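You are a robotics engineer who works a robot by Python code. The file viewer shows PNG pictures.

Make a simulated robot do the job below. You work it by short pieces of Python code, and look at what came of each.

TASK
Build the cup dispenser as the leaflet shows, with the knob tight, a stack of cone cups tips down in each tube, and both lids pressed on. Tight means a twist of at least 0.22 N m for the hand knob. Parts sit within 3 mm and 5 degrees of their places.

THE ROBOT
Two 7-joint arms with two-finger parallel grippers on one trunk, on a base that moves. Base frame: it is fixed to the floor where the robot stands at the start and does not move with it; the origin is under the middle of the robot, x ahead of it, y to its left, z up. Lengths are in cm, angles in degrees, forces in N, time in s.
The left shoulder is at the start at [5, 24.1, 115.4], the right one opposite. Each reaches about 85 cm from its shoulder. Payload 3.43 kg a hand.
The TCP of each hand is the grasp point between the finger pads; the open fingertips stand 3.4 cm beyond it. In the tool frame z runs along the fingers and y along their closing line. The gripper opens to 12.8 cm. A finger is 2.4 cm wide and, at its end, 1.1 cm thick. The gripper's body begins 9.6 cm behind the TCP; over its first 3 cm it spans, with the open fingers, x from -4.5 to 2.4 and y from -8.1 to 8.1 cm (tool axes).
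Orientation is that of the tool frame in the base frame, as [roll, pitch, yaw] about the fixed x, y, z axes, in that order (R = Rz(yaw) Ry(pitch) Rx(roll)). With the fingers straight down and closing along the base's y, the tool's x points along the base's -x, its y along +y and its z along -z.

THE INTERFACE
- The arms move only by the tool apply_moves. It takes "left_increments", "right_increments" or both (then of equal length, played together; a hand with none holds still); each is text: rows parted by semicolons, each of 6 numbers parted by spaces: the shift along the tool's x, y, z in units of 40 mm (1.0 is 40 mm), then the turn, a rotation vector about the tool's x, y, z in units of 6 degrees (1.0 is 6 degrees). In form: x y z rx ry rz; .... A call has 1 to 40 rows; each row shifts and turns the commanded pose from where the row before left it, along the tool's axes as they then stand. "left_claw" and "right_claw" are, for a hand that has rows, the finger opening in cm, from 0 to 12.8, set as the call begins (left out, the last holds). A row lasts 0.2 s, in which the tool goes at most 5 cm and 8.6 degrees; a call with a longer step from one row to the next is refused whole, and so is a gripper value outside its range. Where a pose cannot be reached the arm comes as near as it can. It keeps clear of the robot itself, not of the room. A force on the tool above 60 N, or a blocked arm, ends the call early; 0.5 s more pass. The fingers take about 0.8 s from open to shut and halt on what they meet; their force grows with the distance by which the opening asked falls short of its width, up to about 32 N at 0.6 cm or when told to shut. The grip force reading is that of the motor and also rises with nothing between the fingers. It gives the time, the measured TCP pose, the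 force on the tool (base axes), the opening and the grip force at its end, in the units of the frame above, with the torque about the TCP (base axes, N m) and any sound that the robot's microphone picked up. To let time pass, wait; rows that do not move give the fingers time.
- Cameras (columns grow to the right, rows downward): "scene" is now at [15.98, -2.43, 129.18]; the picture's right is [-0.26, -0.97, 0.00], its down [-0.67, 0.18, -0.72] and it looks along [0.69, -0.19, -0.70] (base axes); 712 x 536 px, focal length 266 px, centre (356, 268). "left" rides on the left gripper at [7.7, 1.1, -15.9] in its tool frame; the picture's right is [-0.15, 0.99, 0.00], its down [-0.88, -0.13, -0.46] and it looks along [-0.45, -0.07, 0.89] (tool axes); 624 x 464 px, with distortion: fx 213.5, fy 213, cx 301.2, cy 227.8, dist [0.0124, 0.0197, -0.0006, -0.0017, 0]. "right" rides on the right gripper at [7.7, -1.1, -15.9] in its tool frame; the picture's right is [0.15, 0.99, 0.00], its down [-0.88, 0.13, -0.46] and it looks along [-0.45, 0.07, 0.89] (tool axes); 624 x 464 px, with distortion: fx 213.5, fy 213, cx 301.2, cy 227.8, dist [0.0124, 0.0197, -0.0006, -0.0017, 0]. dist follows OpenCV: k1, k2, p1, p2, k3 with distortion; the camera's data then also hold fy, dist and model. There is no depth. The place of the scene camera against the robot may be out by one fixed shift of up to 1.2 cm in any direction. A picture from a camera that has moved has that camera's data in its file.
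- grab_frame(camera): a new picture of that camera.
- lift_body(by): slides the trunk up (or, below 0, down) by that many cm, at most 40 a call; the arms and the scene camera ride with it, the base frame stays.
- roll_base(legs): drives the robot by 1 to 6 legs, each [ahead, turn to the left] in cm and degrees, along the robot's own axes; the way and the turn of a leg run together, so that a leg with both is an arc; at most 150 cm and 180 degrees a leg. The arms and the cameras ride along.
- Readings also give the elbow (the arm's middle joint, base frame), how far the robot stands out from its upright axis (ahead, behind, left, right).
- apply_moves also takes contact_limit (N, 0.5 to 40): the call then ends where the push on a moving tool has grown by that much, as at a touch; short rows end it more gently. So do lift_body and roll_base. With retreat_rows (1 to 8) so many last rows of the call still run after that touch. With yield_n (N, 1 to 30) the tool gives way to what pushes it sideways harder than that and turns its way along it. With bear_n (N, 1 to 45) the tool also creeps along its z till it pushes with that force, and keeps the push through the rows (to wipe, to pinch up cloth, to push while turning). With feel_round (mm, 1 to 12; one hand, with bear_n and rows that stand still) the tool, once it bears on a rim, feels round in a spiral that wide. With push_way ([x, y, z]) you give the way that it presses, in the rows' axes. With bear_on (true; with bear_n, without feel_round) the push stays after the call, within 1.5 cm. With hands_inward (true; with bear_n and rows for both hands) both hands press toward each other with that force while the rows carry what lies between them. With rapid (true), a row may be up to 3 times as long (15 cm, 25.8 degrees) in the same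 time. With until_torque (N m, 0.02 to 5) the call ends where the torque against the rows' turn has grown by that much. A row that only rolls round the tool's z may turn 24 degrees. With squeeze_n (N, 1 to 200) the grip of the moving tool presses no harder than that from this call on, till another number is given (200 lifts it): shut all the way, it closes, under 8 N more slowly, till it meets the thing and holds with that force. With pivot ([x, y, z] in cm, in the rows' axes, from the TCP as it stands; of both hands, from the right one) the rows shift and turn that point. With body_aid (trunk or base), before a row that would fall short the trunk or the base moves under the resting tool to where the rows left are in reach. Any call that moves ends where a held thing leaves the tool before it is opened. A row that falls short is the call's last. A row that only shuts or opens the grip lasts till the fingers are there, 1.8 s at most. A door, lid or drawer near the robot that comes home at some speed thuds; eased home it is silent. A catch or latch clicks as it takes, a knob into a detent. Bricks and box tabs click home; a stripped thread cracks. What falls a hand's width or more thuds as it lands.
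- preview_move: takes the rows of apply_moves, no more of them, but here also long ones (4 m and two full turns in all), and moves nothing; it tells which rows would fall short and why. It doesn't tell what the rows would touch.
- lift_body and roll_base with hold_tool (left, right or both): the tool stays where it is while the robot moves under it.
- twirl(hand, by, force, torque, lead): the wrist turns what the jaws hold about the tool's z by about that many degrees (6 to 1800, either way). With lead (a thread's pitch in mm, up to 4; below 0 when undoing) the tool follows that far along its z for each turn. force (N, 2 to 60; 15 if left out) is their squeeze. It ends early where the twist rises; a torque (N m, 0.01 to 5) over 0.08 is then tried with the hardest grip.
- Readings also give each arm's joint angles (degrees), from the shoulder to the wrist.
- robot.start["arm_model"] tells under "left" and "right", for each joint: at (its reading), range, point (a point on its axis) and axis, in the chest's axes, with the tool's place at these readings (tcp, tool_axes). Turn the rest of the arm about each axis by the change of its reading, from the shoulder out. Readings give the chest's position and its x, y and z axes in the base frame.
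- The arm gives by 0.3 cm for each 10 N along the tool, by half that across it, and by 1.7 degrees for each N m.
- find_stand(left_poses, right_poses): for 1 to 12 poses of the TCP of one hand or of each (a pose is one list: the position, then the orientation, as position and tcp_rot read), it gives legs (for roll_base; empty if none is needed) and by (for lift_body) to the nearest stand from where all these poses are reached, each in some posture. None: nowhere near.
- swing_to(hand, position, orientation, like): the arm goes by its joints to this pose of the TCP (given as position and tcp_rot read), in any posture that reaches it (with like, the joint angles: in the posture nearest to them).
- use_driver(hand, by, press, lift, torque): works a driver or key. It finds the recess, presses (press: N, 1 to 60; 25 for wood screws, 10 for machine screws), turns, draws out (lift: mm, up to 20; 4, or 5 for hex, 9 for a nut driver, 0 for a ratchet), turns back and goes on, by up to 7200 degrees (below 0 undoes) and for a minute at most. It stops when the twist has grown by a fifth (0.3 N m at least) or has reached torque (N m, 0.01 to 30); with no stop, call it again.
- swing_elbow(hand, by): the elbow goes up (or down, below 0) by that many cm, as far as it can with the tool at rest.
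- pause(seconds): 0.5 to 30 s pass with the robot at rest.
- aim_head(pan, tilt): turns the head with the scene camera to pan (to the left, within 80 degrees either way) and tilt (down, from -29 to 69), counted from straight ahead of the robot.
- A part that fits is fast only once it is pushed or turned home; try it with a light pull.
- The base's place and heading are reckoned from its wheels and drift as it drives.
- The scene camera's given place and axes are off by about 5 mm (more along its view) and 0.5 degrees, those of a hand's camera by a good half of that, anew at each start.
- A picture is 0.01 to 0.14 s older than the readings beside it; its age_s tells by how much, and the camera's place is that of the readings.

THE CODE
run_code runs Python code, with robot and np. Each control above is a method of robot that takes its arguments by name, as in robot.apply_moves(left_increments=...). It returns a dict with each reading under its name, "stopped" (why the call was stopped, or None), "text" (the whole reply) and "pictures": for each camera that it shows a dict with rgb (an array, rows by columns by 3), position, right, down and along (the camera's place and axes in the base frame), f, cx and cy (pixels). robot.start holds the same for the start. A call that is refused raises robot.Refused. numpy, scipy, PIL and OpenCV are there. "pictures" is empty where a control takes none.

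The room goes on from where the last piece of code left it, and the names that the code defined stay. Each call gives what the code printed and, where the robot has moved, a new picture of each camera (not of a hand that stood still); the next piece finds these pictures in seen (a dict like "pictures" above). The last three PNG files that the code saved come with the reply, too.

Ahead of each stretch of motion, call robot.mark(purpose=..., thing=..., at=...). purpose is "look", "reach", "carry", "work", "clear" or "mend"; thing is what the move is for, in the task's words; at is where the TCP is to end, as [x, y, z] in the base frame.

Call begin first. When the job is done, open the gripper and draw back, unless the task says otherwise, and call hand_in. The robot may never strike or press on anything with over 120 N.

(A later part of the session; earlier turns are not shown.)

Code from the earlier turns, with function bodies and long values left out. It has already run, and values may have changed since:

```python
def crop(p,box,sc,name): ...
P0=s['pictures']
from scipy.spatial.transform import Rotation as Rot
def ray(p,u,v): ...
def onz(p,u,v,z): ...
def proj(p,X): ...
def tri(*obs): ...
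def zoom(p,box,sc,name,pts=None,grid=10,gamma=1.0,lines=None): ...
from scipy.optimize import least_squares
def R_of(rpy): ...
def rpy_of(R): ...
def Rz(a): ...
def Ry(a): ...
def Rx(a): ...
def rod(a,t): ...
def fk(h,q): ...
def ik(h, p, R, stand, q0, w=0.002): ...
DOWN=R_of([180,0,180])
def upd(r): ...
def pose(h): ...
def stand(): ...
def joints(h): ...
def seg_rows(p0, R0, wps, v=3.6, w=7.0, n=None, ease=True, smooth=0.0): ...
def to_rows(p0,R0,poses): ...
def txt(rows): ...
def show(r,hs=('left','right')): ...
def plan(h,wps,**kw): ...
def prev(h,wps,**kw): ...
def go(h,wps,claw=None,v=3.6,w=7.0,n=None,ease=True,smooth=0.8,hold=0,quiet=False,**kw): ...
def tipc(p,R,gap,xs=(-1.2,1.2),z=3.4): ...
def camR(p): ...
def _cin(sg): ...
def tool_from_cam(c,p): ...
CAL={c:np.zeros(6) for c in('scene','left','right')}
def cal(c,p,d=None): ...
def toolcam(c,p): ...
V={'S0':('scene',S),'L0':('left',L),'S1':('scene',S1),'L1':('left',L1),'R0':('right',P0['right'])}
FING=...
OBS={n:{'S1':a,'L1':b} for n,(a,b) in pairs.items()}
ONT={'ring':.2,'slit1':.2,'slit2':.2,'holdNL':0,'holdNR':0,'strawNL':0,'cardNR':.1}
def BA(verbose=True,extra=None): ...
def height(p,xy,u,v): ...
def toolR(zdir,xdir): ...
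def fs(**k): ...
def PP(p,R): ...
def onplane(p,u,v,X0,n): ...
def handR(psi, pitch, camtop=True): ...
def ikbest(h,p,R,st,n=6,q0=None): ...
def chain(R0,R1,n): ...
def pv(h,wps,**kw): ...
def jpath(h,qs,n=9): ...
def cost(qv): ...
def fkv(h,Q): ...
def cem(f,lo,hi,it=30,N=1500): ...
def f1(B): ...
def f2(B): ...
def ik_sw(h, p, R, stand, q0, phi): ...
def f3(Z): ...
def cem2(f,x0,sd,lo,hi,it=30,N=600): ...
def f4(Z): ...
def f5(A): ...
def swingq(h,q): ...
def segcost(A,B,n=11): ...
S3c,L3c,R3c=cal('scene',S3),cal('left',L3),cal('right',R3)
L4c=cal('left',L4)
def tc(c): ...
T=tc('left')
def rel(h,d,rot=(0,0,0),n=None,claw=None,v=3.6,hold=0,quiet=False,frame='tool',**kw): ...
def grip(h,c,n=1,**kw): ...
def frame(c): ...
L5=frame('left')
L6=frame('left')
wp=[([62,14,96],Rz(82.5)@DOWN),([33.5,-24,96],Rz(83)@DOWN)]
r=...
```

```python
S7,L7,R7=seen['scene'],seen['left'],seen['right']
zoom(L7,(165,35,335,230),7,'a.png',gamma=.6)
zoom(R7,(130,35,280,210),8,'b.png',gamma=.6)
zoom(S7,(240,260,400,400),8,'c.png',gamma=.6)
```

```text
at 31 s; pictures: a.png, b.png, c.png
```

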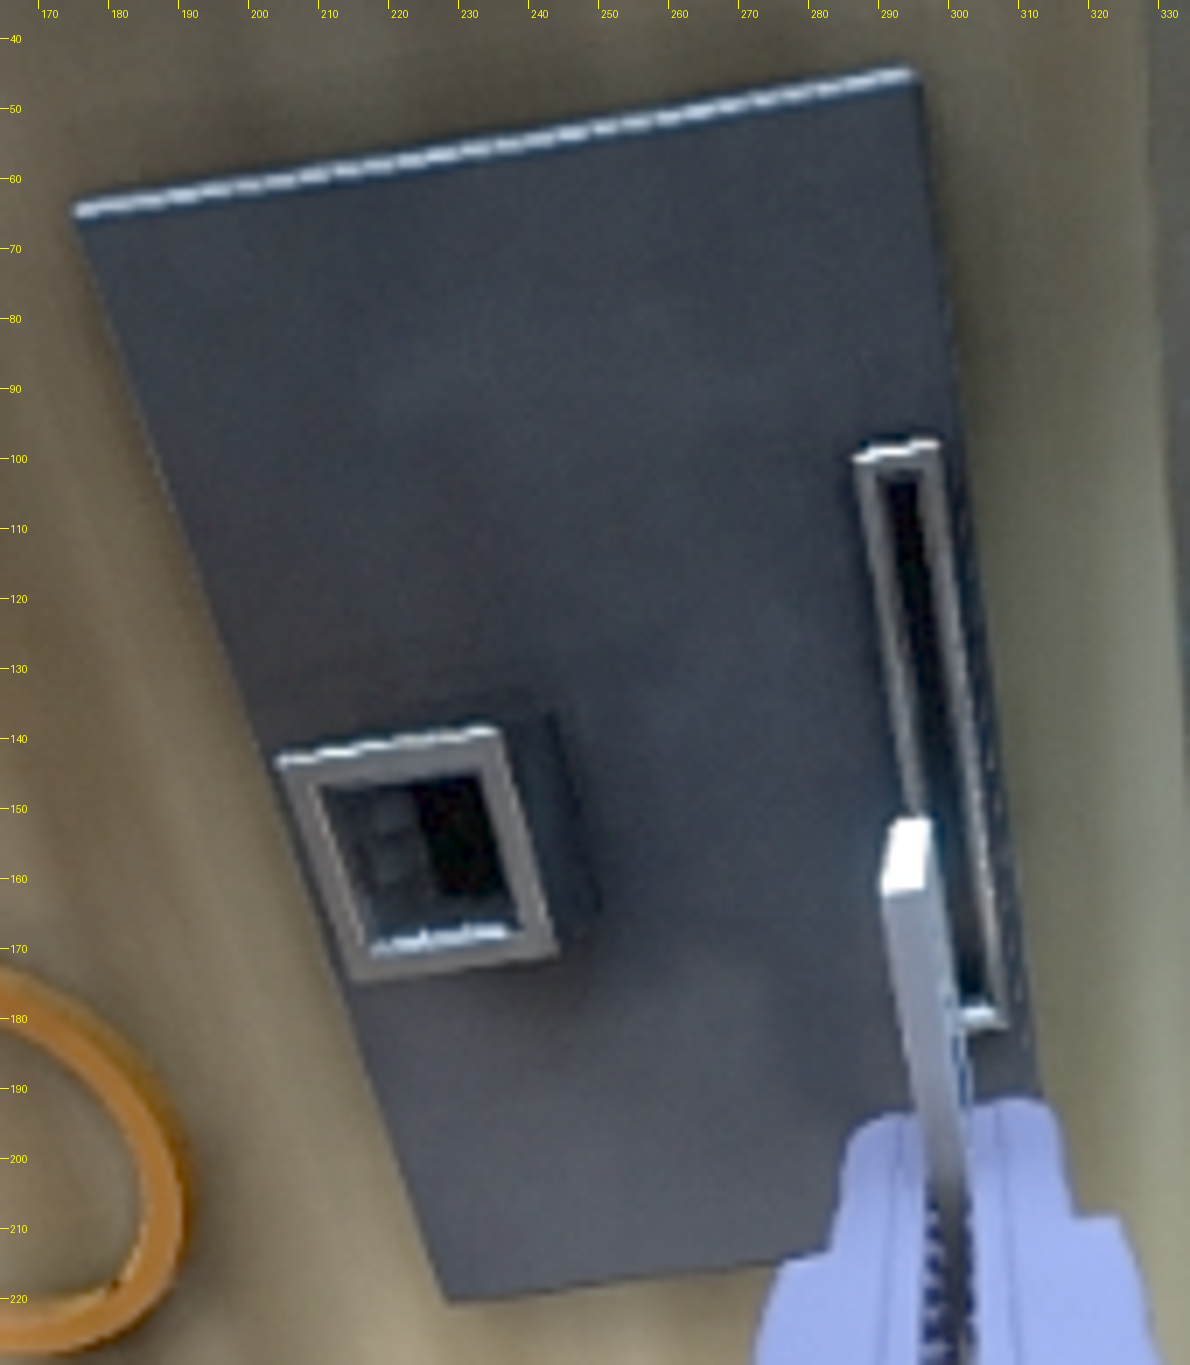

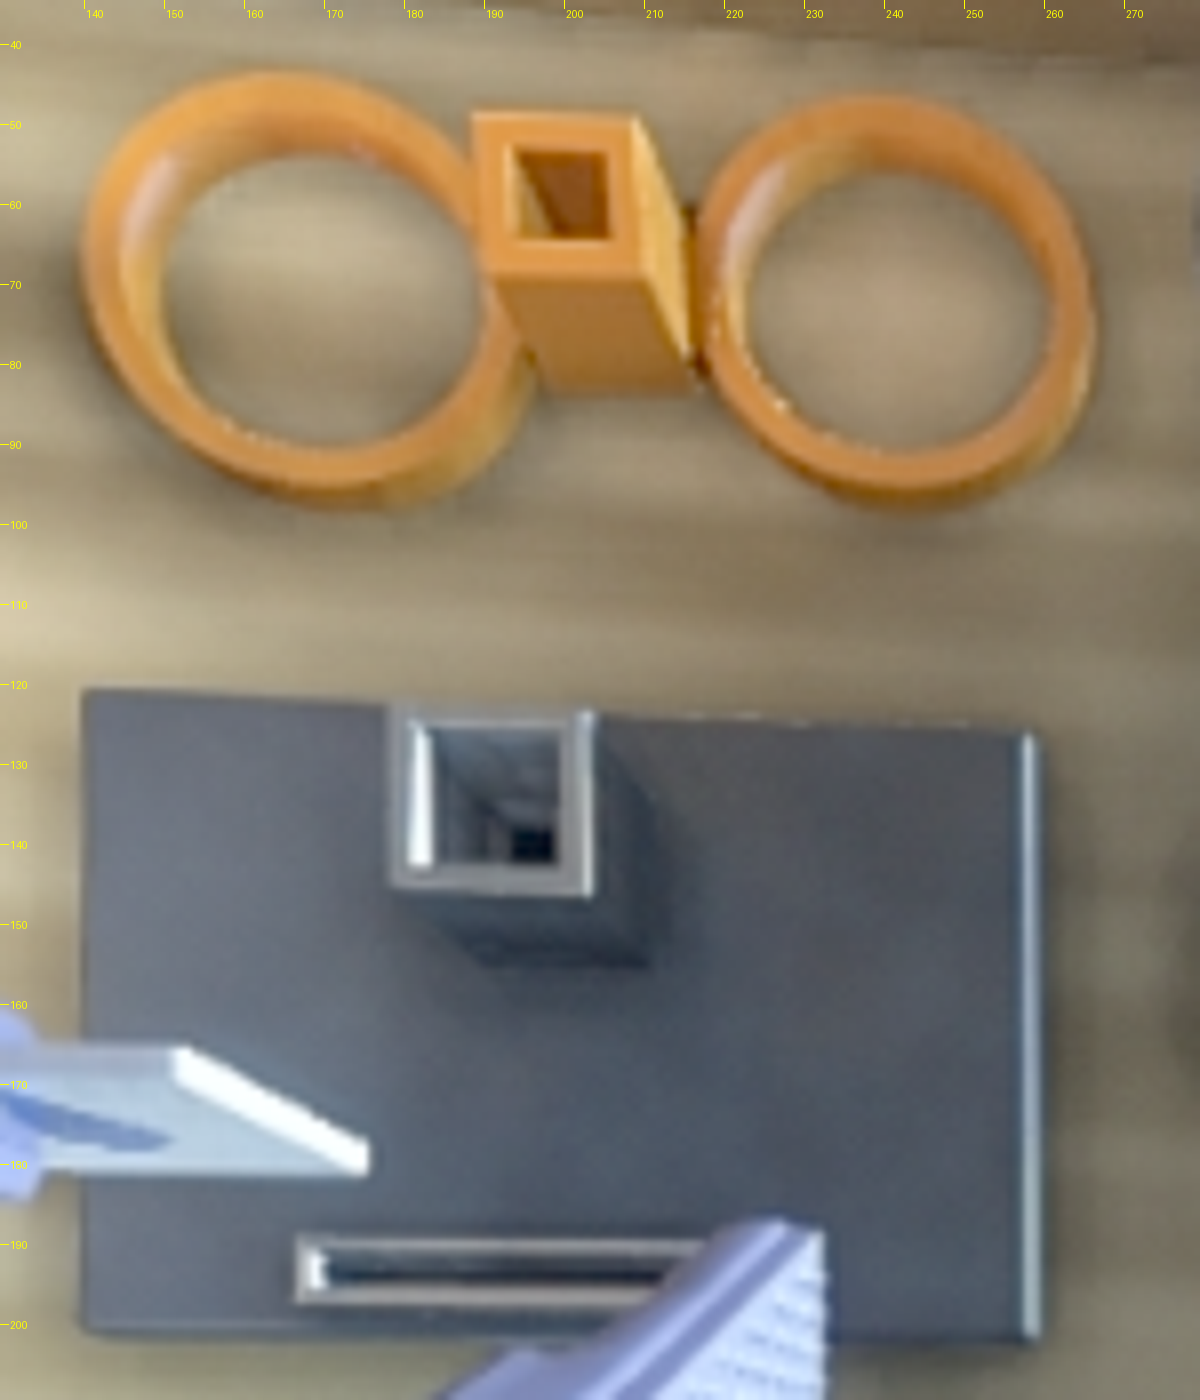

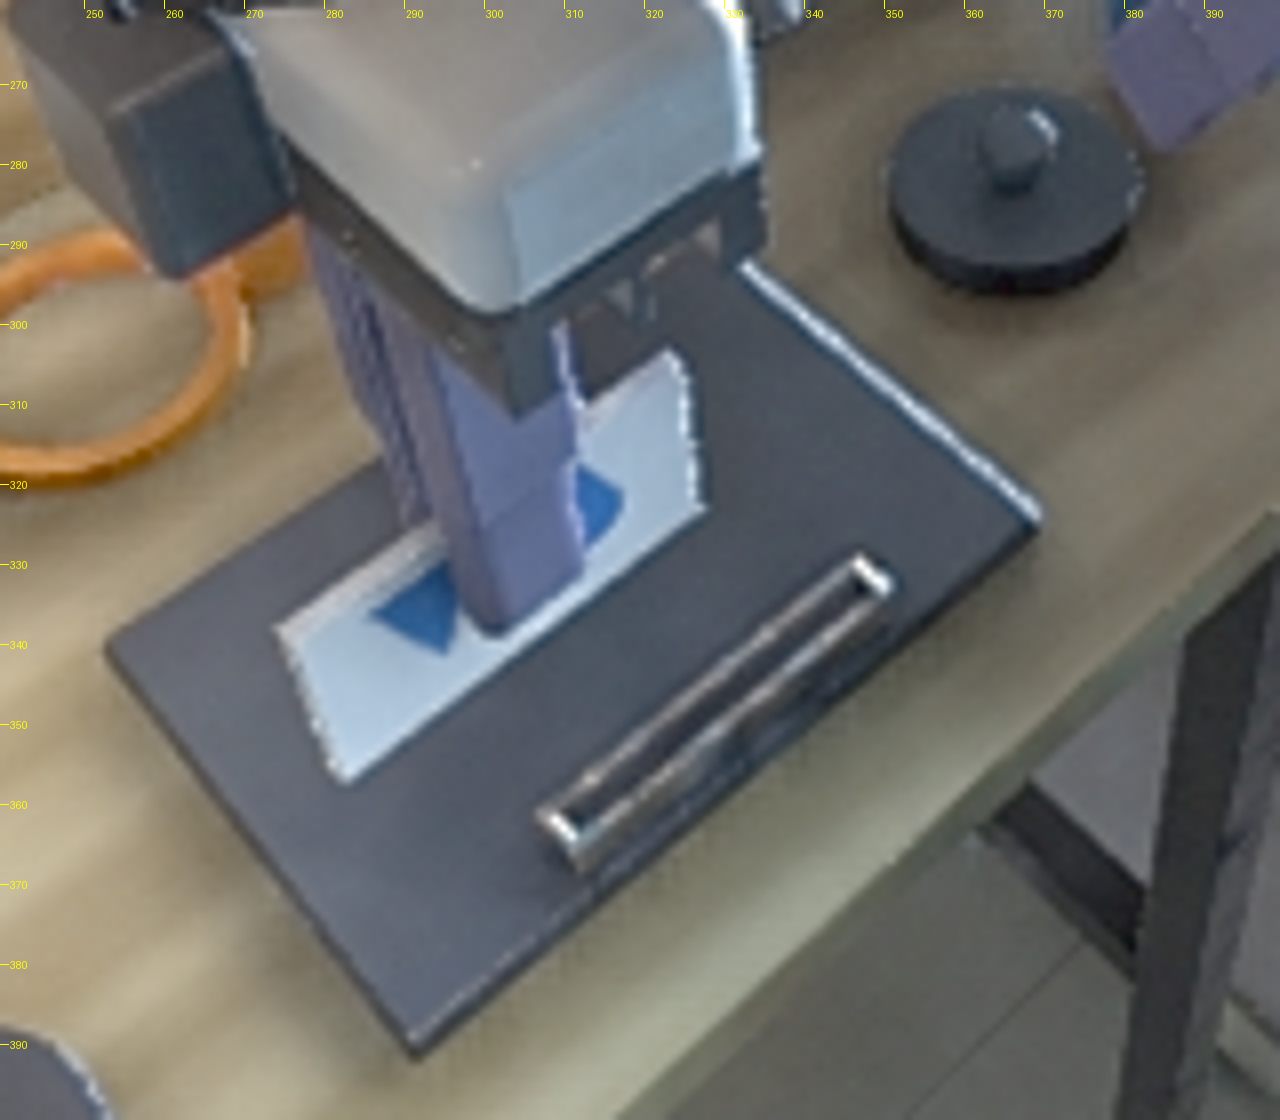

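```python
V.update(S7=('scene',S7),L7=('left',L7),R7=('right',R7))
OLD={'S0','L0','S1','L1','R0','R2'}
def add(n,**k): OBS.setdefault(n,{}).update(k)
add('bFR',L7=(174.8,64.4),R7=(258.8,126)); add('bNR',L7=(295.7,44.6),R7=(259,201.5),S7=(370,324.3),S1=(510,288.4)); add('bFL',L7=(228.3,220.8),R7=(139.6,120.6),S7=(252.3,340.5)); add('bNL',R7=(139.6,200.6),S7=(291.2,390.3))
add('sFR',L7=(203.5,142.8),R7=(203.4,123.2)); add('sNR',L7=(235.8,138.2),R7=(203.6,146.6)); add('sNL',L7=(244.5,171),R7=(178.2,145.4)); add('sFL',L7=(214.3,175),R7=(178,122.2))
add('slNL',L7=(308.8,181.3),R7=(166.3,197.6),S7=(311,365.5),S1=(451.3,290.8)); add('slFL',R7=(166.3,188.6),S7=(306.3,361.3),S1=(449,286.3))
add('slNR',L7=(298.8,97),S7=(351.3,332.8),S1=(492,285.5)); add('slFR',L7=(286.2,99.3),S7=(346.7,328.7),S1=(489.3,281.2))
add('brk',R7=(199.6,59)); add('ringL',R7=(166.2,70.2)); add('ringR',R7=(241.2,71.2)); add('lidRk',S7=(366.6,277.3))
add('kFL',R7=(188.5,48.5),R2=(460.2,142.4));add('kFR',R7=(209.2,49.2),R2=(475.8,152));add('kNR',R7=(210,69.6),R2=(467.3,167.6));add('kNL',R7=(189.8,69.2),R2=(451.7,157.6))
add('cardB',L7=(294.6,151.3),R7=(175.4,179.3),S7=(327,322.6)); add('cardT',L7=(293.8,161.5),R7=(151.3,167.3),S7=(323.5,303.3))
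FO=np.zeros(3); VO={}
def view(k,d=None,fo=None,vo=None):
    c,p=V[k]; q=cal(c,p,d); fo=FO if fo is None else fo; vo=VO.get(k,np.zeros(6)) if vo is None else vo
    R=Rot.from_rotvec(np.radians(vo[3:])).as_matrix(); t=q['position']+vo[:3]
    if k in OLD: R=Rz(fo[2])@R; t=Rz(fo[2])@t+[fo[0],fo[1],0]
    q['position']=t
    for a in('right','down','along'): q[a]=R@q[a]
    return q
SAMEZ=[['bFR','bNR','bFL','bNL'],['sFR','sNR','sNL','sFL','sock'],['slNL','slFL','slNR','slFR'],['kFL','kFR','kNR','kNL','brk'],['ringL','ringR'],['lidLk','lidRk']]
def BA(verbose=True,only=None):
    global FO
    names=list(OBS); cs=['scene','left','right']; vs=[k for k in V if any(k in o for o in OBS.values())]
    X0=[tri(*[(view(k),*uv) for k,uv in OBS[n].items()])[0] for n in names]
    nv=24+6*len(vs)
    x0=np.r_[np.concatenate([CAL[c] for c in cs]),80.,0,0,FO,np.concatenate([VO.get(k,np.zeros(6)) for k in vs]),np.concatenate(X0)]
    idx={k:[i for i,n in enumerate(names) if k in OBS[n]] for k in vs}; UV={k:np.array([OBS[names[i]][k] for i in idx[k]],float) for k in vs}
    def f(x):
        d={c:x[6*i:6*i+6] for i,c in enumerate(cs)}; zt,dg,dz=x[18:21]; X=x[nv:].reshape(-1,3); r=[]
        for j,k in enumerate(vs):
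            vo=x[24+6*j:30+6*j]; C=view(k,d[V[k][0]],x[21:24],vo)
            r+=list(((proj(C,X[idx[k]])-UV[k])/.5).ravel()); r+=list(vo/np.array([.08,.08,.08,.08,.08,.08]))
        D=dict(zip(names,X))
        for n in ONT: r.append((D[n][2]-zt-ONT[n])/.1)
        for g in SAMEZ: r+=[(D[n][2]-D[g[0]][2])/.05 for n in g[1:]]
        for c,g,uv in FING:
            cam=cal(c,toolcam(c,P0[c]),d[c]); r+=list(((proj(cam,tipc(np.zeros(3),np.eye(3),g+dg,z=3.4+dz))-np.array(uv))/.5).ravel())
        r+=list(d['scene']/np.array([.7,.7,.9,.5,.5,.5]))
        for c in cs[1:]: r+=list(d[c]/np.array([.25,.25,.35,.3,.3,.3]))
        r+=[dg/.1,dz/.1]
        return np.array(r)
    o=least_squares(f,x0,loss='soft_l1',f_scale=1.5,max_nfev=25); x=o.x
    for i,c in enumerate(cs): CAL[c]=x[6*i:6*i+6].copy()
    FO=x[21:24].copy()
    for j,k in enumerate(vs): VO[k]=x[24+6*j:30+6*j].copy()
    X=dict(zip(names,x[nv:].reshape(-1,3)))
    if verbose:
        print(CAL,'table,dg,dz',x[18:21],'FO',FO,'cost',round(o.cost,1)); print({k:VO[k] for k in vs})
        for n in (only or names): print(n,X[n],{k:np.round(proj(view(k),X[n])[0]-uv,1).tolist() for k,uv in OBS[n].items()})
    return X,x[18]
for n in('slit1','slit2'): OBS[n].pop('S1',None)
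X,ZT=BA()
```

```text
{'scene': array([-0.11, -0.18,  0.18,  0.04,  0.23,  0.61]), 'left': array([-0.08,  0.19,  0.35, -0.37,  0.04,  0.03]), 'right': array([ 0.06, -0.17,  0.36,  0.06, -0.02, -0.07])} table,dg,dz [80.06  0.06 -0.06] FO [ 0.06  0.04 -0.9 ] cost 54.2
{'S0': array([-0.02, -0.03,  0.02, -0.04,  0.  , -0.04]), 'L0': array([ 0.03, -0.  ,  0.03, -0.  , -0.03,  0.01]), 'S1': array([ 0.  , -0.06, -0.04, -0.03,  0.03,  0.  ]), 'L1': array([-0.02,  0.04, -0.  ,  0.02,  0.01,  0.02]), 'R2': array([ 0.01,  0.04, -0.01,  0.1 ,  0.  , -0.05]), 'S7': array([ 0.07,  0.06,  0.02,  0.04, -0.09,  0.02]), 'L7': array([-0.02, -0.01,  0.04, -0.01,  0.  , -0.  ]), 'R7': array([-0.04, -0.05, -0.06, -0.07,  0.05,  0.02])}
signTL [69.52 22.06 85.78] {'S1': [0.6, -0.1], 'L1': [0.2, 0.4]}
signTR [68.38 13.12 85.91] {'S1': [-0.2, 0.1], 'L1': [-0.1, -0.1]}
triTip [68.76 19.26 82.48] {'S1': [0.6, -0.2], 'L1': [0.2, 0.4]}
triL [69.07 20.66 85.13] {'S1': [-0.1, 0.0], 'L1': [-0.0, -0.1]}
holdNL [67.94 23.35 80.05] {'S1': [-0.8, -0.1], 'L1': [-0.1, -0.6]}
holdNR [66.3  12.77 80.04] {'S1': [-0.2, 0.6], 'L1': [-0.7, -0.3], 'R2': [-0.4, 0.0]}
strawNL [72.73  4.18 80.07] {'S1': [0.0, 0.2], 'L1': [-0.4, 0.1], 'R2': [-0.3, 0.2]}
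ring [57.93  4.44 80.34] {'S1': [0.6, -0.3], 'L1': [0.2, 0.6], 'L0': [-0.2, 0.3], 'R2': [0.1, 0.4]}
slit1 [63.22 22.25 80.25] {'L1': [0.9, -0.1], 'R2': [0.4, -0.5]}
slit2 [62.95 20.85 80.23] {'L1': [0.2, -0.2], 'R2': [0.0, -0.2]}
bNR [ 46.01 -49.41  81.32] {'S0': [-0.1, 0.1], 'L0': [-0.6, -0.6], 'L7': [-0.1, 0.0], 'R7': [-0.2, 0.1], 'S7': [-0.5, -0.2], 'S1': [-0.1, -0.1]}
postN [ 48.98 -13.18  82.4 ] {'S1': [0.2, 0.1], 'L0': [-0.3, -0.4], 'R2': [-0.1, -0.8]}
lidRk [ 53.79 -58.69  83.1 ] {'S0': [0.5, -0.2], 'L0': [0.5, 0.4], 'R2': [-0.3, 0.2], 'S7': [0.2, -0.2]}
cardNR [51.96 -3.31 80.18] {'S1': [0.1, 0.0], 'L0': [0.4, -0.0], 'R2': [0.2, 0.1]}
lidLk [ 53.82 -21.28  83.1 ] {'S1': [0.3, 0.3], 'R2': [-0.1, 0.1], 'L0': [0.2, 0.9]}
knobT [ 74.9  -15.13  83.02] {'S1': [-0.3, -0.3], 'R2': [0.0, 0.2]}
bFL [ 62.23 -31.57  81.33] {'S1': [-0.1, -0.1], 'R2': [-0.1, -0.3], 'L7': [0.0, 0.3], 'R7': [0.3, 0.4], 'S7': [0.1, -0.4]}
bFR [ 59.65 -51.21  81.33] {'S1': [-0.8, 0.3], 'R2': [-0.4, 0.5], 'L7': [-0.3, -0.3], 'R7': [-0.5, -0.1]}
bNL [ 48.63 -29.77  81.33] {'S1': [0.0, -0.0], 'R2': [0.4, 0.2], 'R7': [0.1, 0.3], 'S7': [-0.7, 0.1]}
sock [ 57.08 -40.89  85.42] {'S1': [0.1, -0.1], 'R2': [-0.0, -0.0]}
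brk [ 70.46 -43.33  83.45] {'S1': [0.4, 0.1], 'R2': [0.1, -0.0], 'R7': [-0.2, -0.1]}
sNL [ 55.54 -38.79  85.42] {'S1': [0.8, 0.6], 'R2': [0.0, 0.0], 'L7': [-0.3, 0.3], 'R7': [-0.0, 0.1]}
sNR [ 55.   -42.51  85.43] {'S1': [0.1, 0.5], 'R2': [0.1, -0.1], 'L7': [-0.0, -0.1], 'R7': [-0.1, -0.1]}
sFR [ 58.69 -43.01  85.42] {'S1': [-1.1, -0.4], 'R2': [0.2, -0.1], 'L7': [0.4, -0.3], 'R7': [0.1, -0.0]}
sFL [ 59.18 -39.31  85.42] {'S1': [-0.1, -0.3], 'R2': [0.1, -0.2], 'L7': [0.5, 0.0], 'R7': [0.3, -0.2]}
ringL [ 70.82 -36.95  81.11] {'S1': [-0.2, 0.3], 'R2': [-0.1, 0.0], 'R7': [0.2, -0.1]}
ringR [ 69.91 -49.53  81.1 ] {'S1': [0.2, -0.0], 'R2': [0.2, 0.0], 'R7': [-0.3, 0.1]}
slNL [ 48.35 -34.77  82.79] {'L7': [-0.1, 0.2], 'R7': [0.2, -0.2], 'S7': [0.1, 0.6], 'S1': [0.3, -0.2]}
slFL [ 49.75 -34.9   82.78] {'R7': [-0.0, 0.3], 'S7': [-0.0, -0.2], 'S1': [-0.2, -0.2]}
slNR [ 47.01 -44.63  82.79] {'L7': [-0.2, 0.0], 'S7': [0.1, 0.3], 'S1': [0.2, -0.0]}
slFR [ 48.44 -44.8   82.79] {'L7': [0.2, -0.2], 'S7': [-0.2, -0.0], 'S1': [-0.3, -0.2]}
kFL [ 72.19 -41.86  83.46] {'R7': [-0.2, 0.1], 'R2': [0.3, 0.1]}
kFR [ 71.94 -45.13  83.46] {'R7': [-0.1, 0.1], 'R2': [0.1, -0.1]}
kNR [ 68.61 -44.84  83.49] {'R7': [0.5, -0.1], 'R2': [-0.5, -0.2]}
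kNL [ 68.91 -41.59  83.47] {'R7': [0.1, -0.3], 'R2': [-0.2, 0.3]}
cardB [ 48.63 -40.02  90.43] {'L7': [0.1, 0.2], 'R7': [0.4, 0.3], 'S7': [-0.6, -0.5]}
cardT [ 48.58 -40.03  95.56] {'L7': [-0.1, -0.1], 'R7': [-0.2, -0.2], 'S7': [0.5, 0.4]}
at 31 s; pictures: none, as the robot has not moved
```

```python
def go2(wl,wr,cl=None,cr=None,v=3.6,w=7.0,smooth=.8,**kw):
    n=max(len(plan('left',wl,v=v,w=w)),len(plan('right',wr,v=v,w=w)))
    a=dict(left_increments=txt(plan('left',wl,v=v,w=w,n=n,smooth=smooth)),right_increments=txt(plan('right',wr,v=v,w=w,n=n,smooth=smooth)))
    if cl is not None:a['left_claw']=cl
    if cr is not None:a['right_claw']=cr
    r=upd(robot.apply_moves(**a,**kw)); show(r); return r
robot.mark(purpose='carry',thing='sign card',at=[48.4,-39.8,86.85])
p,R=pose('left'); pr_,Rr_=pose('right')
r=go2([(p+[-0.76,-4.23,-4.5],Rz(82.45)@DOWN),(p+[-0.76,-4.23,-6.9],Rz(82.45)@DOWN)],[(pr_+[-2.5,0,2],Rr_)],cr=5.5,v=2)
L8=frame('left'); S8=frame('scene'); R8=frame('right')
zoom(L8,(265,125,335,245),9,'a.png',gamma=.6,grid=5)
zoom(S8,(280,300,380,390),11,'b.png',gamma=.6,grid=5)
```

```text
t 32.9 stopped: None
left [48.25, -39.49, 88.97] [-179.7, -0.1, -97.5] F [-0.9, -0.1, -0.2] T [-0.01, 0.04, -0.05] gap 0.36 31.8 q [95.0, 4.9, -100.8, 87.0, -84.6, 79.9, 19.2] elb [59.57, -12.25, 117.65]
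right [37.05, -54.56, 104.25] [179.8, -29.9, -15.5] F [-0.6, -0.1, -0.1] T [-0.03, 0.03, 0.01] gap 5.47 0.1 q [98.7, 69.8, -77.8, 133.1, 85.3, -81.3, -135.2] elb [-0.24, -64.44, 117.81]
   left joints allow a turn about the tool's z of : [190.0, -150.0]
   right joints allow a turn about the tool's z of : [300.0, -30.0]
   stand [15.99, -11.12, -35.6] [16.08, -11.44, 115.33]
at 33 s; pictures: scene, right, left, a.png, b.png
```

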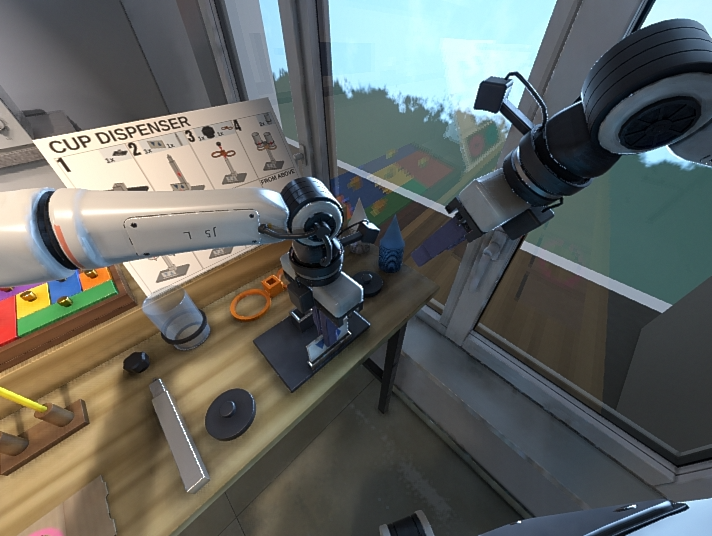

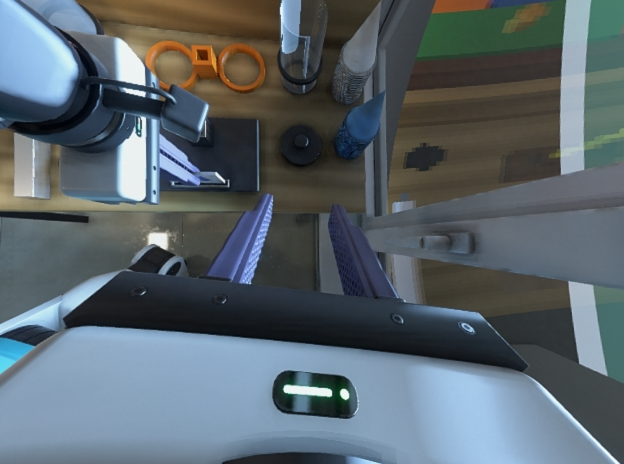

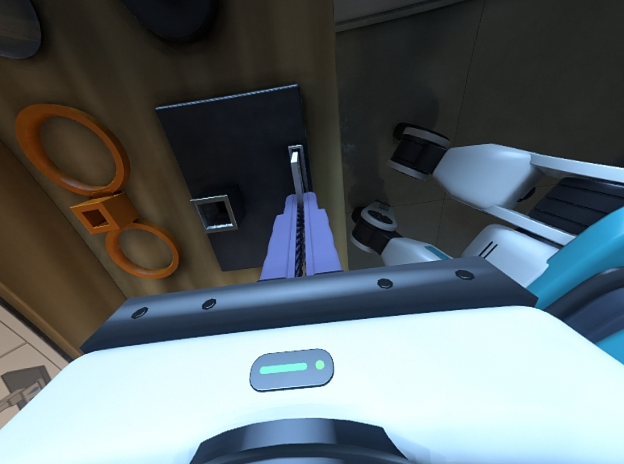

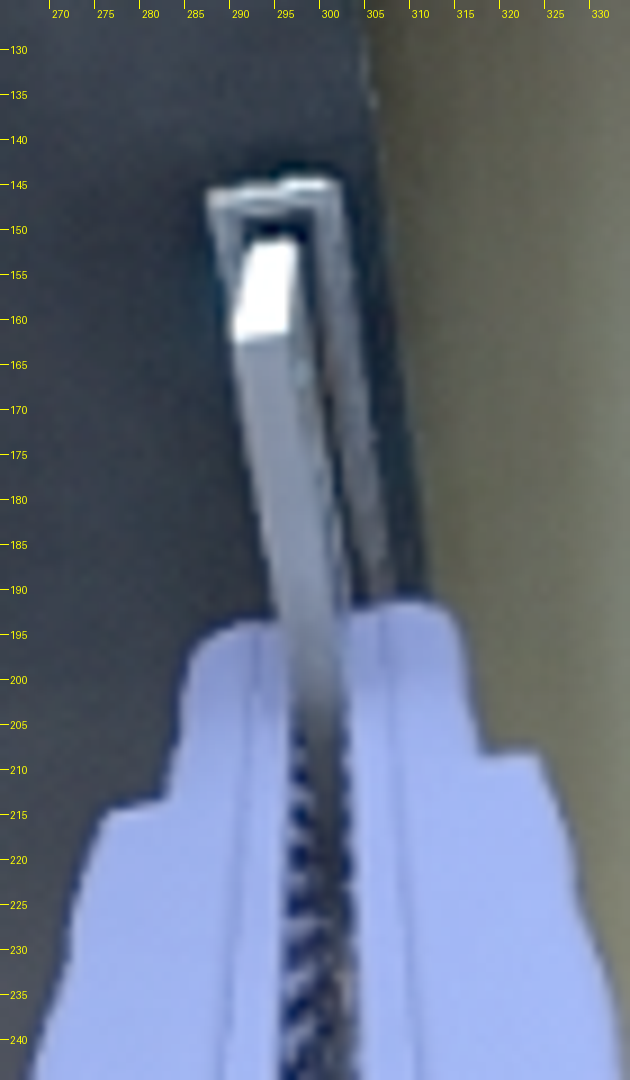

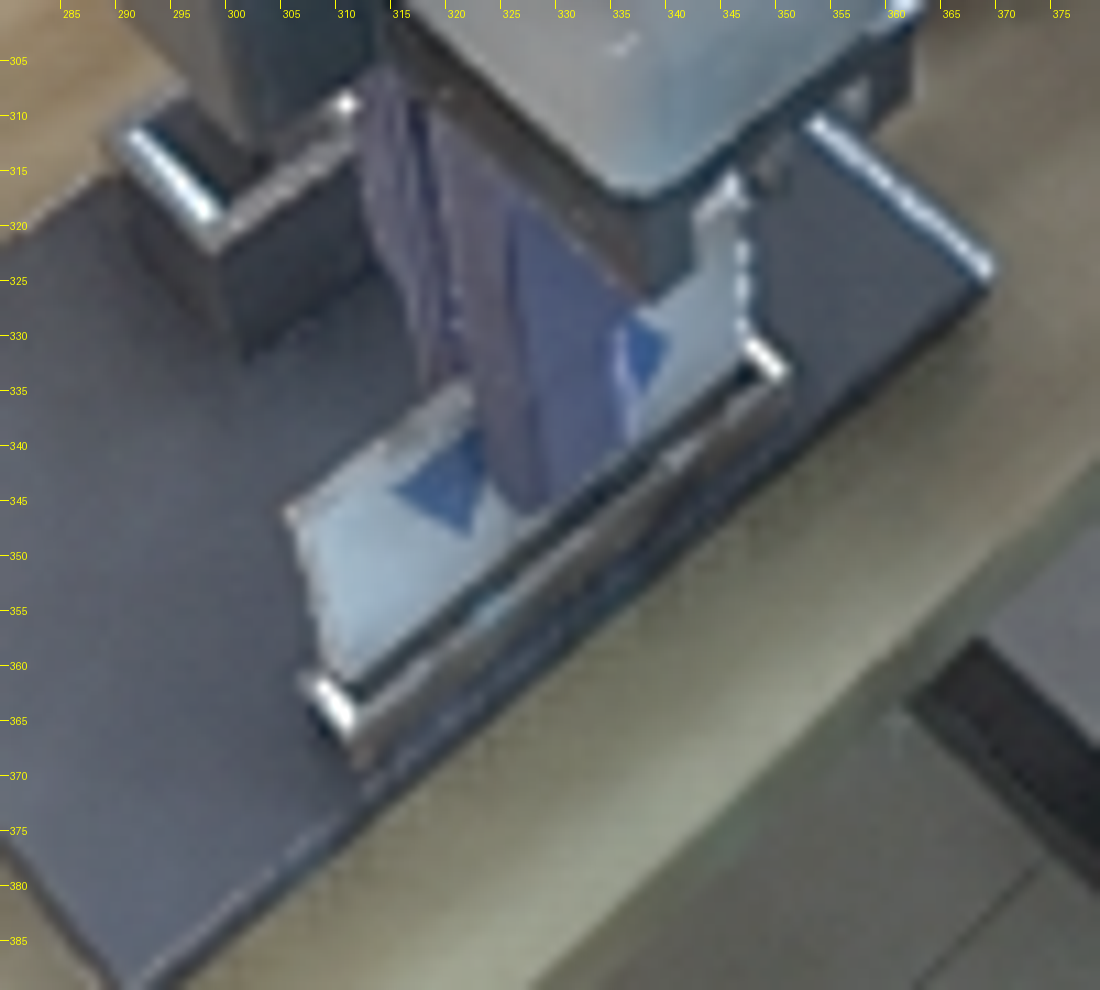

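```python
T=tc('left')
zs=88.97-82.8
a=onz(T,287.4,145.7,zs);b=onz(T,302.2,143.9,zs); print('slot end outer',a,b,'inner',onz(T,294.8,148.6,zs),'card',onz(T,294.6,151.3,5.55),'near wall',onz(T,308.2,190,zs),onz(T,305.5,190,zs))
Sx=cal('scene',S8)
print('scene card ends',onz(Sx,310.5,362,83.4),onz(Sx,348,330.5,83.4),'slot',onz(Sx,311,365.5,82.8),onz(Sx,351.3,332.8,82.8))
```

```text
slot end outer [ 5.12 -0.64  6.17] [5.07 0.79 6.17] inner [4.76 0.02 6.17] card [ 4.6  -0.01  5.55] near wall [0.49 0.76 6.17] [0.53 0.48 6.17]
scene card ends [ 48.61 -35.22  83.4 ] [ 47.54 -44.51  83.4 ] slot [ 48.33 -34.96  82.8 ] [ 46.95 -44.8   82.8 ]
at 33 s; pictures: none, as the robot has not moved
```

```python
rows=[np.array([0.02,0.06,0.3,0,0,0])/[4,4,4,6,6,6]]+[np.array([0,0,0.3/4,0,0,0])]*8
r=upd(robot.apply_moves(left_increments=txt(rows),contact_limit=5)); show(r,('left',))
L9=frame('left'); S9=frame('scene')
zoom(L9,(265,125,335,245),9,'a.png',gamma=.6,grid=5)
zoom(S9,(280,300,380,390),11,'b.png',gamma=.6,grid=5)
```

```text
t 35.2 stopped: stopped in row 9 (left hand): the force on the tool changed by as much as was asked; the commanded pose now lies on the row's line, as far along as the tool got
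left [48.22, -39.44, 87.14] [179.9, -0.2, -97.6] F [-0.1, 0.9, 0.3] T [0.01, 0.05, -0.03] gap 0.36 32.1 q [93.2, 4.8, -102.0, 86.6, -86.1, 78.3, 18.9] elb [59.65, -12.53, 116.54]
   left joints allow a turn about the tool's z of : [190.0, -150.0]
   stopped in row 9 (left hand) : the force on the tool changed by as much as was asked; the commanded pose now lies on the row's line, as far along as the tool got
   stand [15.99, -11.12, -35.6] [16.07, -11.44, 115.33]
at 35 s; pictures: scene, left, a.png, b.png
```

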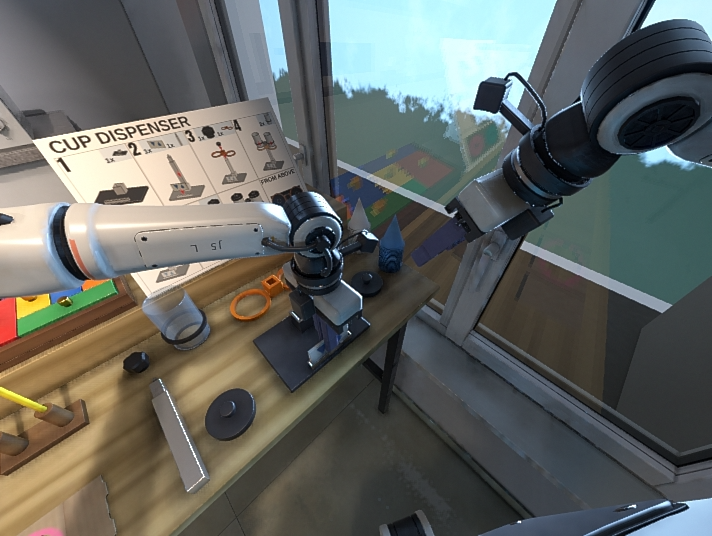

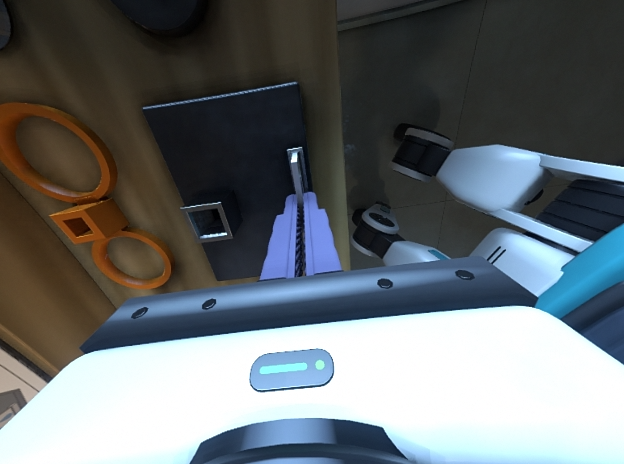

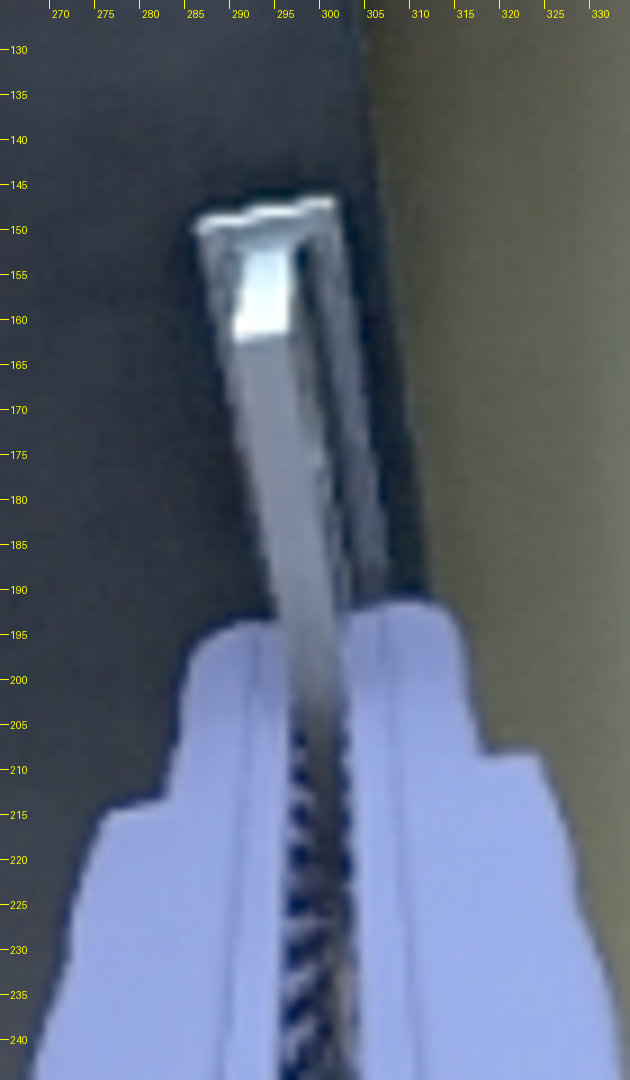

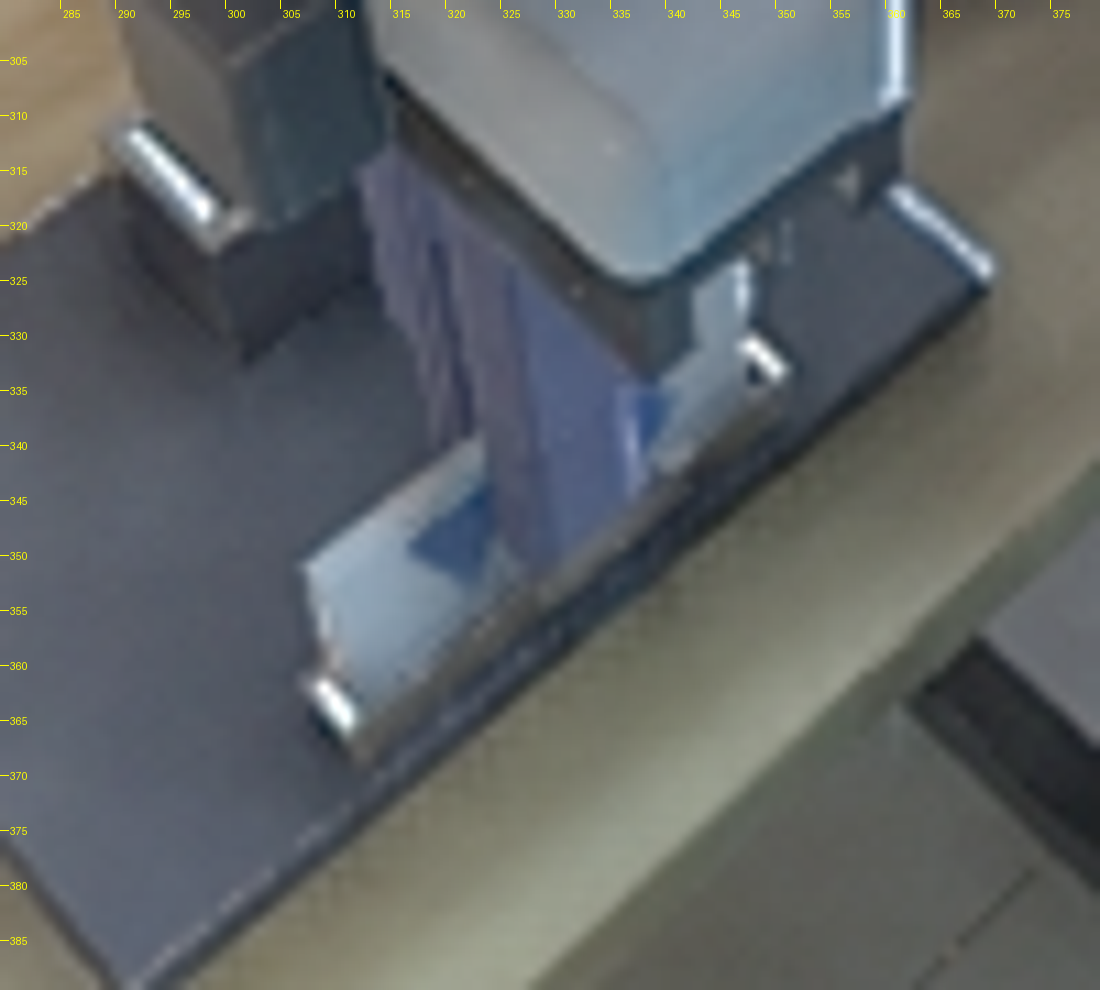

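```python
robot.mark(purpose='work',thing='sign card',at=[48.3,-39.6,86.85])
r=upd(robot.apply_moves(left_increments=txt([np.zeros(6)]*5),bear_n=10)); show(r,('left',))
L9=frame('left'); print(tool_from_cam('left',L9)[0])
zoom(L9,(265,125,335,245),9,'a.png',gamma=.6,grid=5)
```

```text
t 36.5 stopped: None
left [48.21, -39.42, 87.13] [-180.0, -0.2, -97.7] F [-1.2, 0.6, 9.5] T [-0.07, 0.1, -0.04] gap 0.36 32.2 q [93.2, 4.8, -102.1, 86.6, -86.2, 78.3, 18.9] elb [59.61, -12.58, 116.55]
   left_mean force : [-1.38, 0.53, 8.97]
   right_mean force : [0.34, 0.01, 0.15]
   left joints allow a turn about the tool's z of : [190.0, -150.0]
   stand [15.99, -11.12, -35.6] [16.03, -11.4, 115.33]
[ 48.36 -39.6   87.17]
at 37 s; pictures: scene, a.png
```

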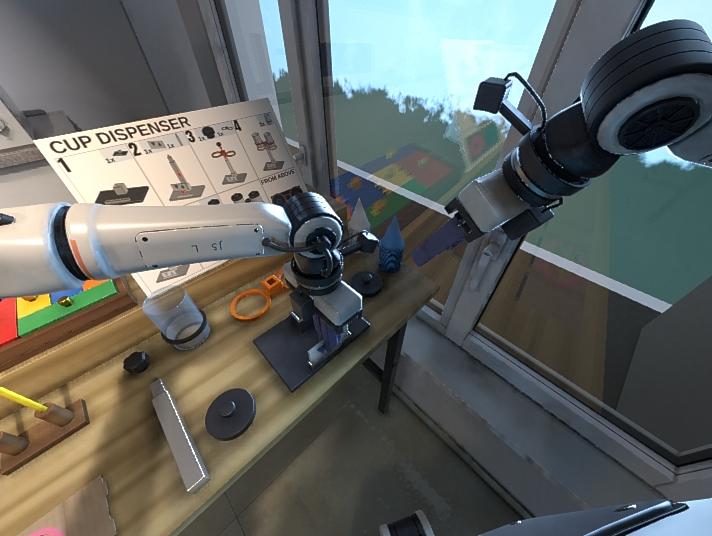

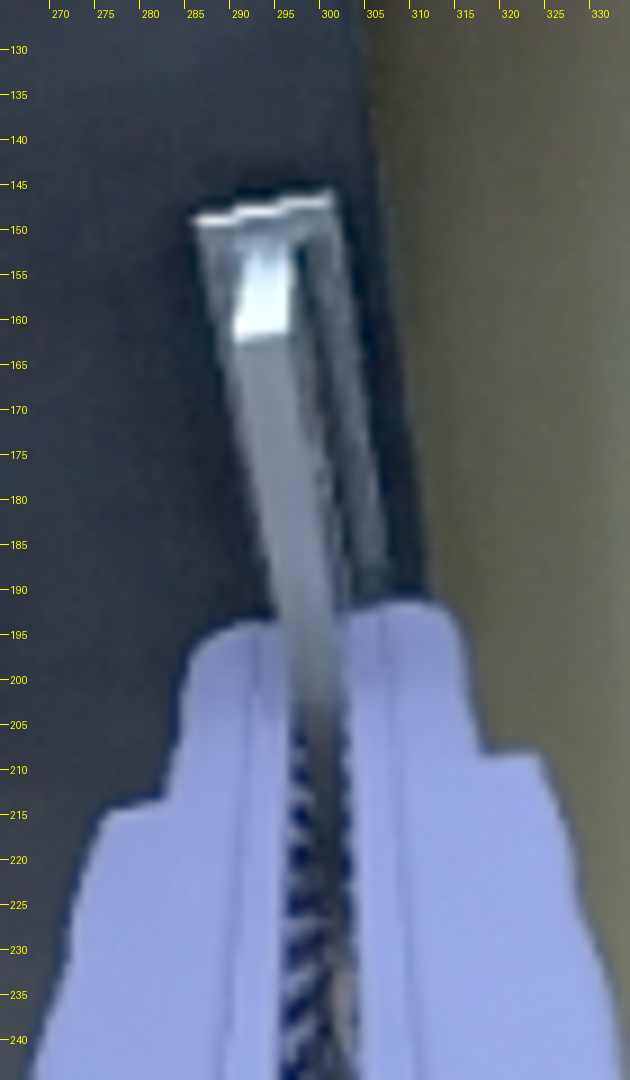

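```python
robot.mark(purpose='clear',thing='sign card',at=[48.3,-39.6,92])
r=grip('left',4.6)
PSI=-7.55
dP=Rz(PSI)@np.array([1.,0,0]); postB=np.array([48.98,-13.18,81.2])
RP=handR(PSI,107); gP=postB+11*dP+[0,0,0]; tP=gP-RP[:,2]*2.7; print(tP, 'lowest',(tP+RP@[1.2,0,3.4])[2])
RB=handR(-4.3,60); cB=np.array([70.42,-43.35,0]); tB=cB-1.0*(Rz(-4.3)@[1,0,0])+[0,0,84.95]
p,R=pose('left'); pr_,Rr_=pose('right')
wl=[(p+[0,0,5.5],R),([55,-24,95],Rz(135)@DOWN),(tP+[0,0,7],RP)]
wr=[(pr_+[0.5,0,0],Rr_),([50,-52,103],handR(-10,60)),(tB+[-1,0,7],RB)]
print(pv('left',wl),pv('right',wr))
def two_rows(wl,wr,delay_r=0,delay_l=0,v=3.6,w=7.0,smooth=1.0):
    a=[np.zeros(6)]*delay_l+plan('left',wl,v=v,w=w,smooth=smooth); b=[np.zeros(6)]*delay_r+plan('right',wr,v=v,w=w,smooth=smooth)
    n=max(len(a),len(b)); return a+[np.zeros(6)]*(n-len(a)),b+[np.zeros(6)]*(n-len(b))
a,b=two_rows(wl,wr[1:],delay_r=7)
t=robot.preview_move(left_increments=txt(a),right_increments=txt(b))['text']; print(len(a),t)
if 'short' not in t:
    robot.mark(purpose='reach',thing='post and ring bracket',at=[float(x) for x in tP])
    r=upd(robot.apply_moves(left_increments=txt(a),right_increments=txt(b))); show(r)
```

```text
t 38.0 stopped: None
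left [48.22, -39.41, 87.14] [-180.0, -0.2, -97.7] F [-0.3, -0.5, 0.0] T [0.04, 0.02, 0.0] gap 4.6 0.0 q [93.2, 4.9, -102.0, 86.7, -86.2, 78.3, 19.0] elb [59.6, -12.33, 116.64]
   left_mean force : [0.06, 0.01, 0.1]
   right_mean force : [0.31, 0.03, -0.17]
   left joints allow a turn about the tool's z of : [190.0, -150.0]
   stand [15.99, -11.12, -35.6] [16.08, -11.45, 115.33]
[ 60.67 -14.73  83.78] lowest 80.1797406251586
(17, 'every row is in reach') (13, 'right hand would fall short: row 7, 8, 9, 10, 11, 12, 13 (row 7: the arm would meet the other arm; short by 2.9 cm and 1.0 degrees; another posture of the arm reaches the last pose; with body_aid the robot looks for a place from which the rows are in reach)')
20 every row is in reach
t 42.3 stopped: None
left [60.73, -14.66, 90.59] [-179.8, 17.2, -7.4] F [-0.2, 0.6, 0.7] T [0.02, 0.02, 0.01] gap 4.6 0.0 q [99.2, 54.9, -106.0, 106.8, -70.5, 84.2, 76.8] elb [63.73, 13.83, 118.21]
right [68.51, -43.22, 91.98] [-179.9, -29.9, -4.7] F [0.0, -0.3, -1.1] T [0.01, -0.01, -0.03] gap 5.47 0.1 q [85.4, 9.5, -88.6, 72.7, 68.3, -64.4, -143.6] elb [29.31, -54.57, 113.01]
   left joints allow a turn about the tool's z of : [250.0, -100.0]
   right joints allow a turn about the tool's z of : [350.0, -30.0]
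   stand [15.99, -11.12, -35.6] [15.97, -11.48, 115.53]
at 42 s; pictures: scene, right, left
```

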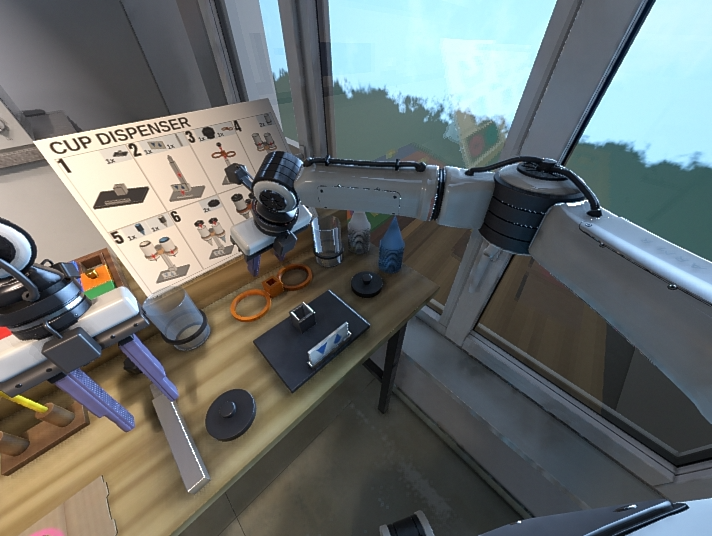

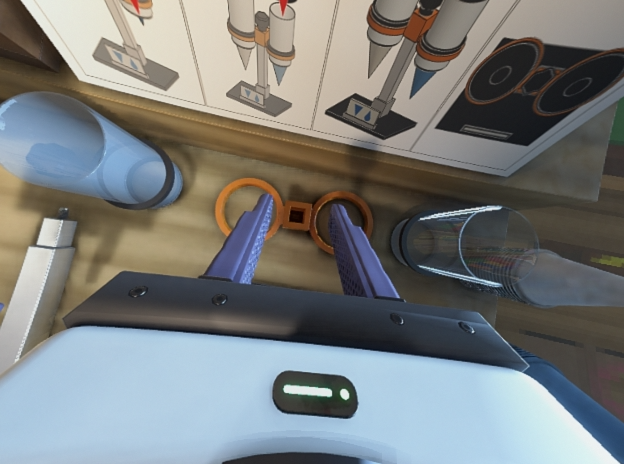

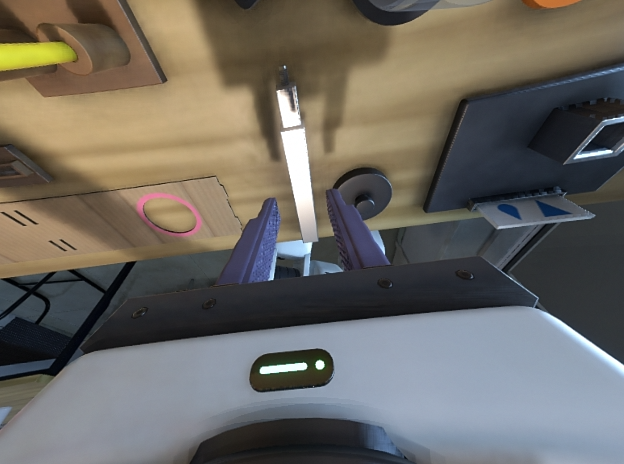

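```python
S10,L10,R10=seen['scene'],seen['left'],seen['right']
zoom(R10,(80,0,624,180),2.8,'a.png',gamma=.7,grid=0)
zoom(R10,(205,165,385,265),8,'b.png',gamma=.6,grid=5)
zoom(L10,(255,55,345,255),6.5,'c.png',gamma=1,grid=10)
```

```text
at 42 s; pictures: a.png, b.png, c.png
```

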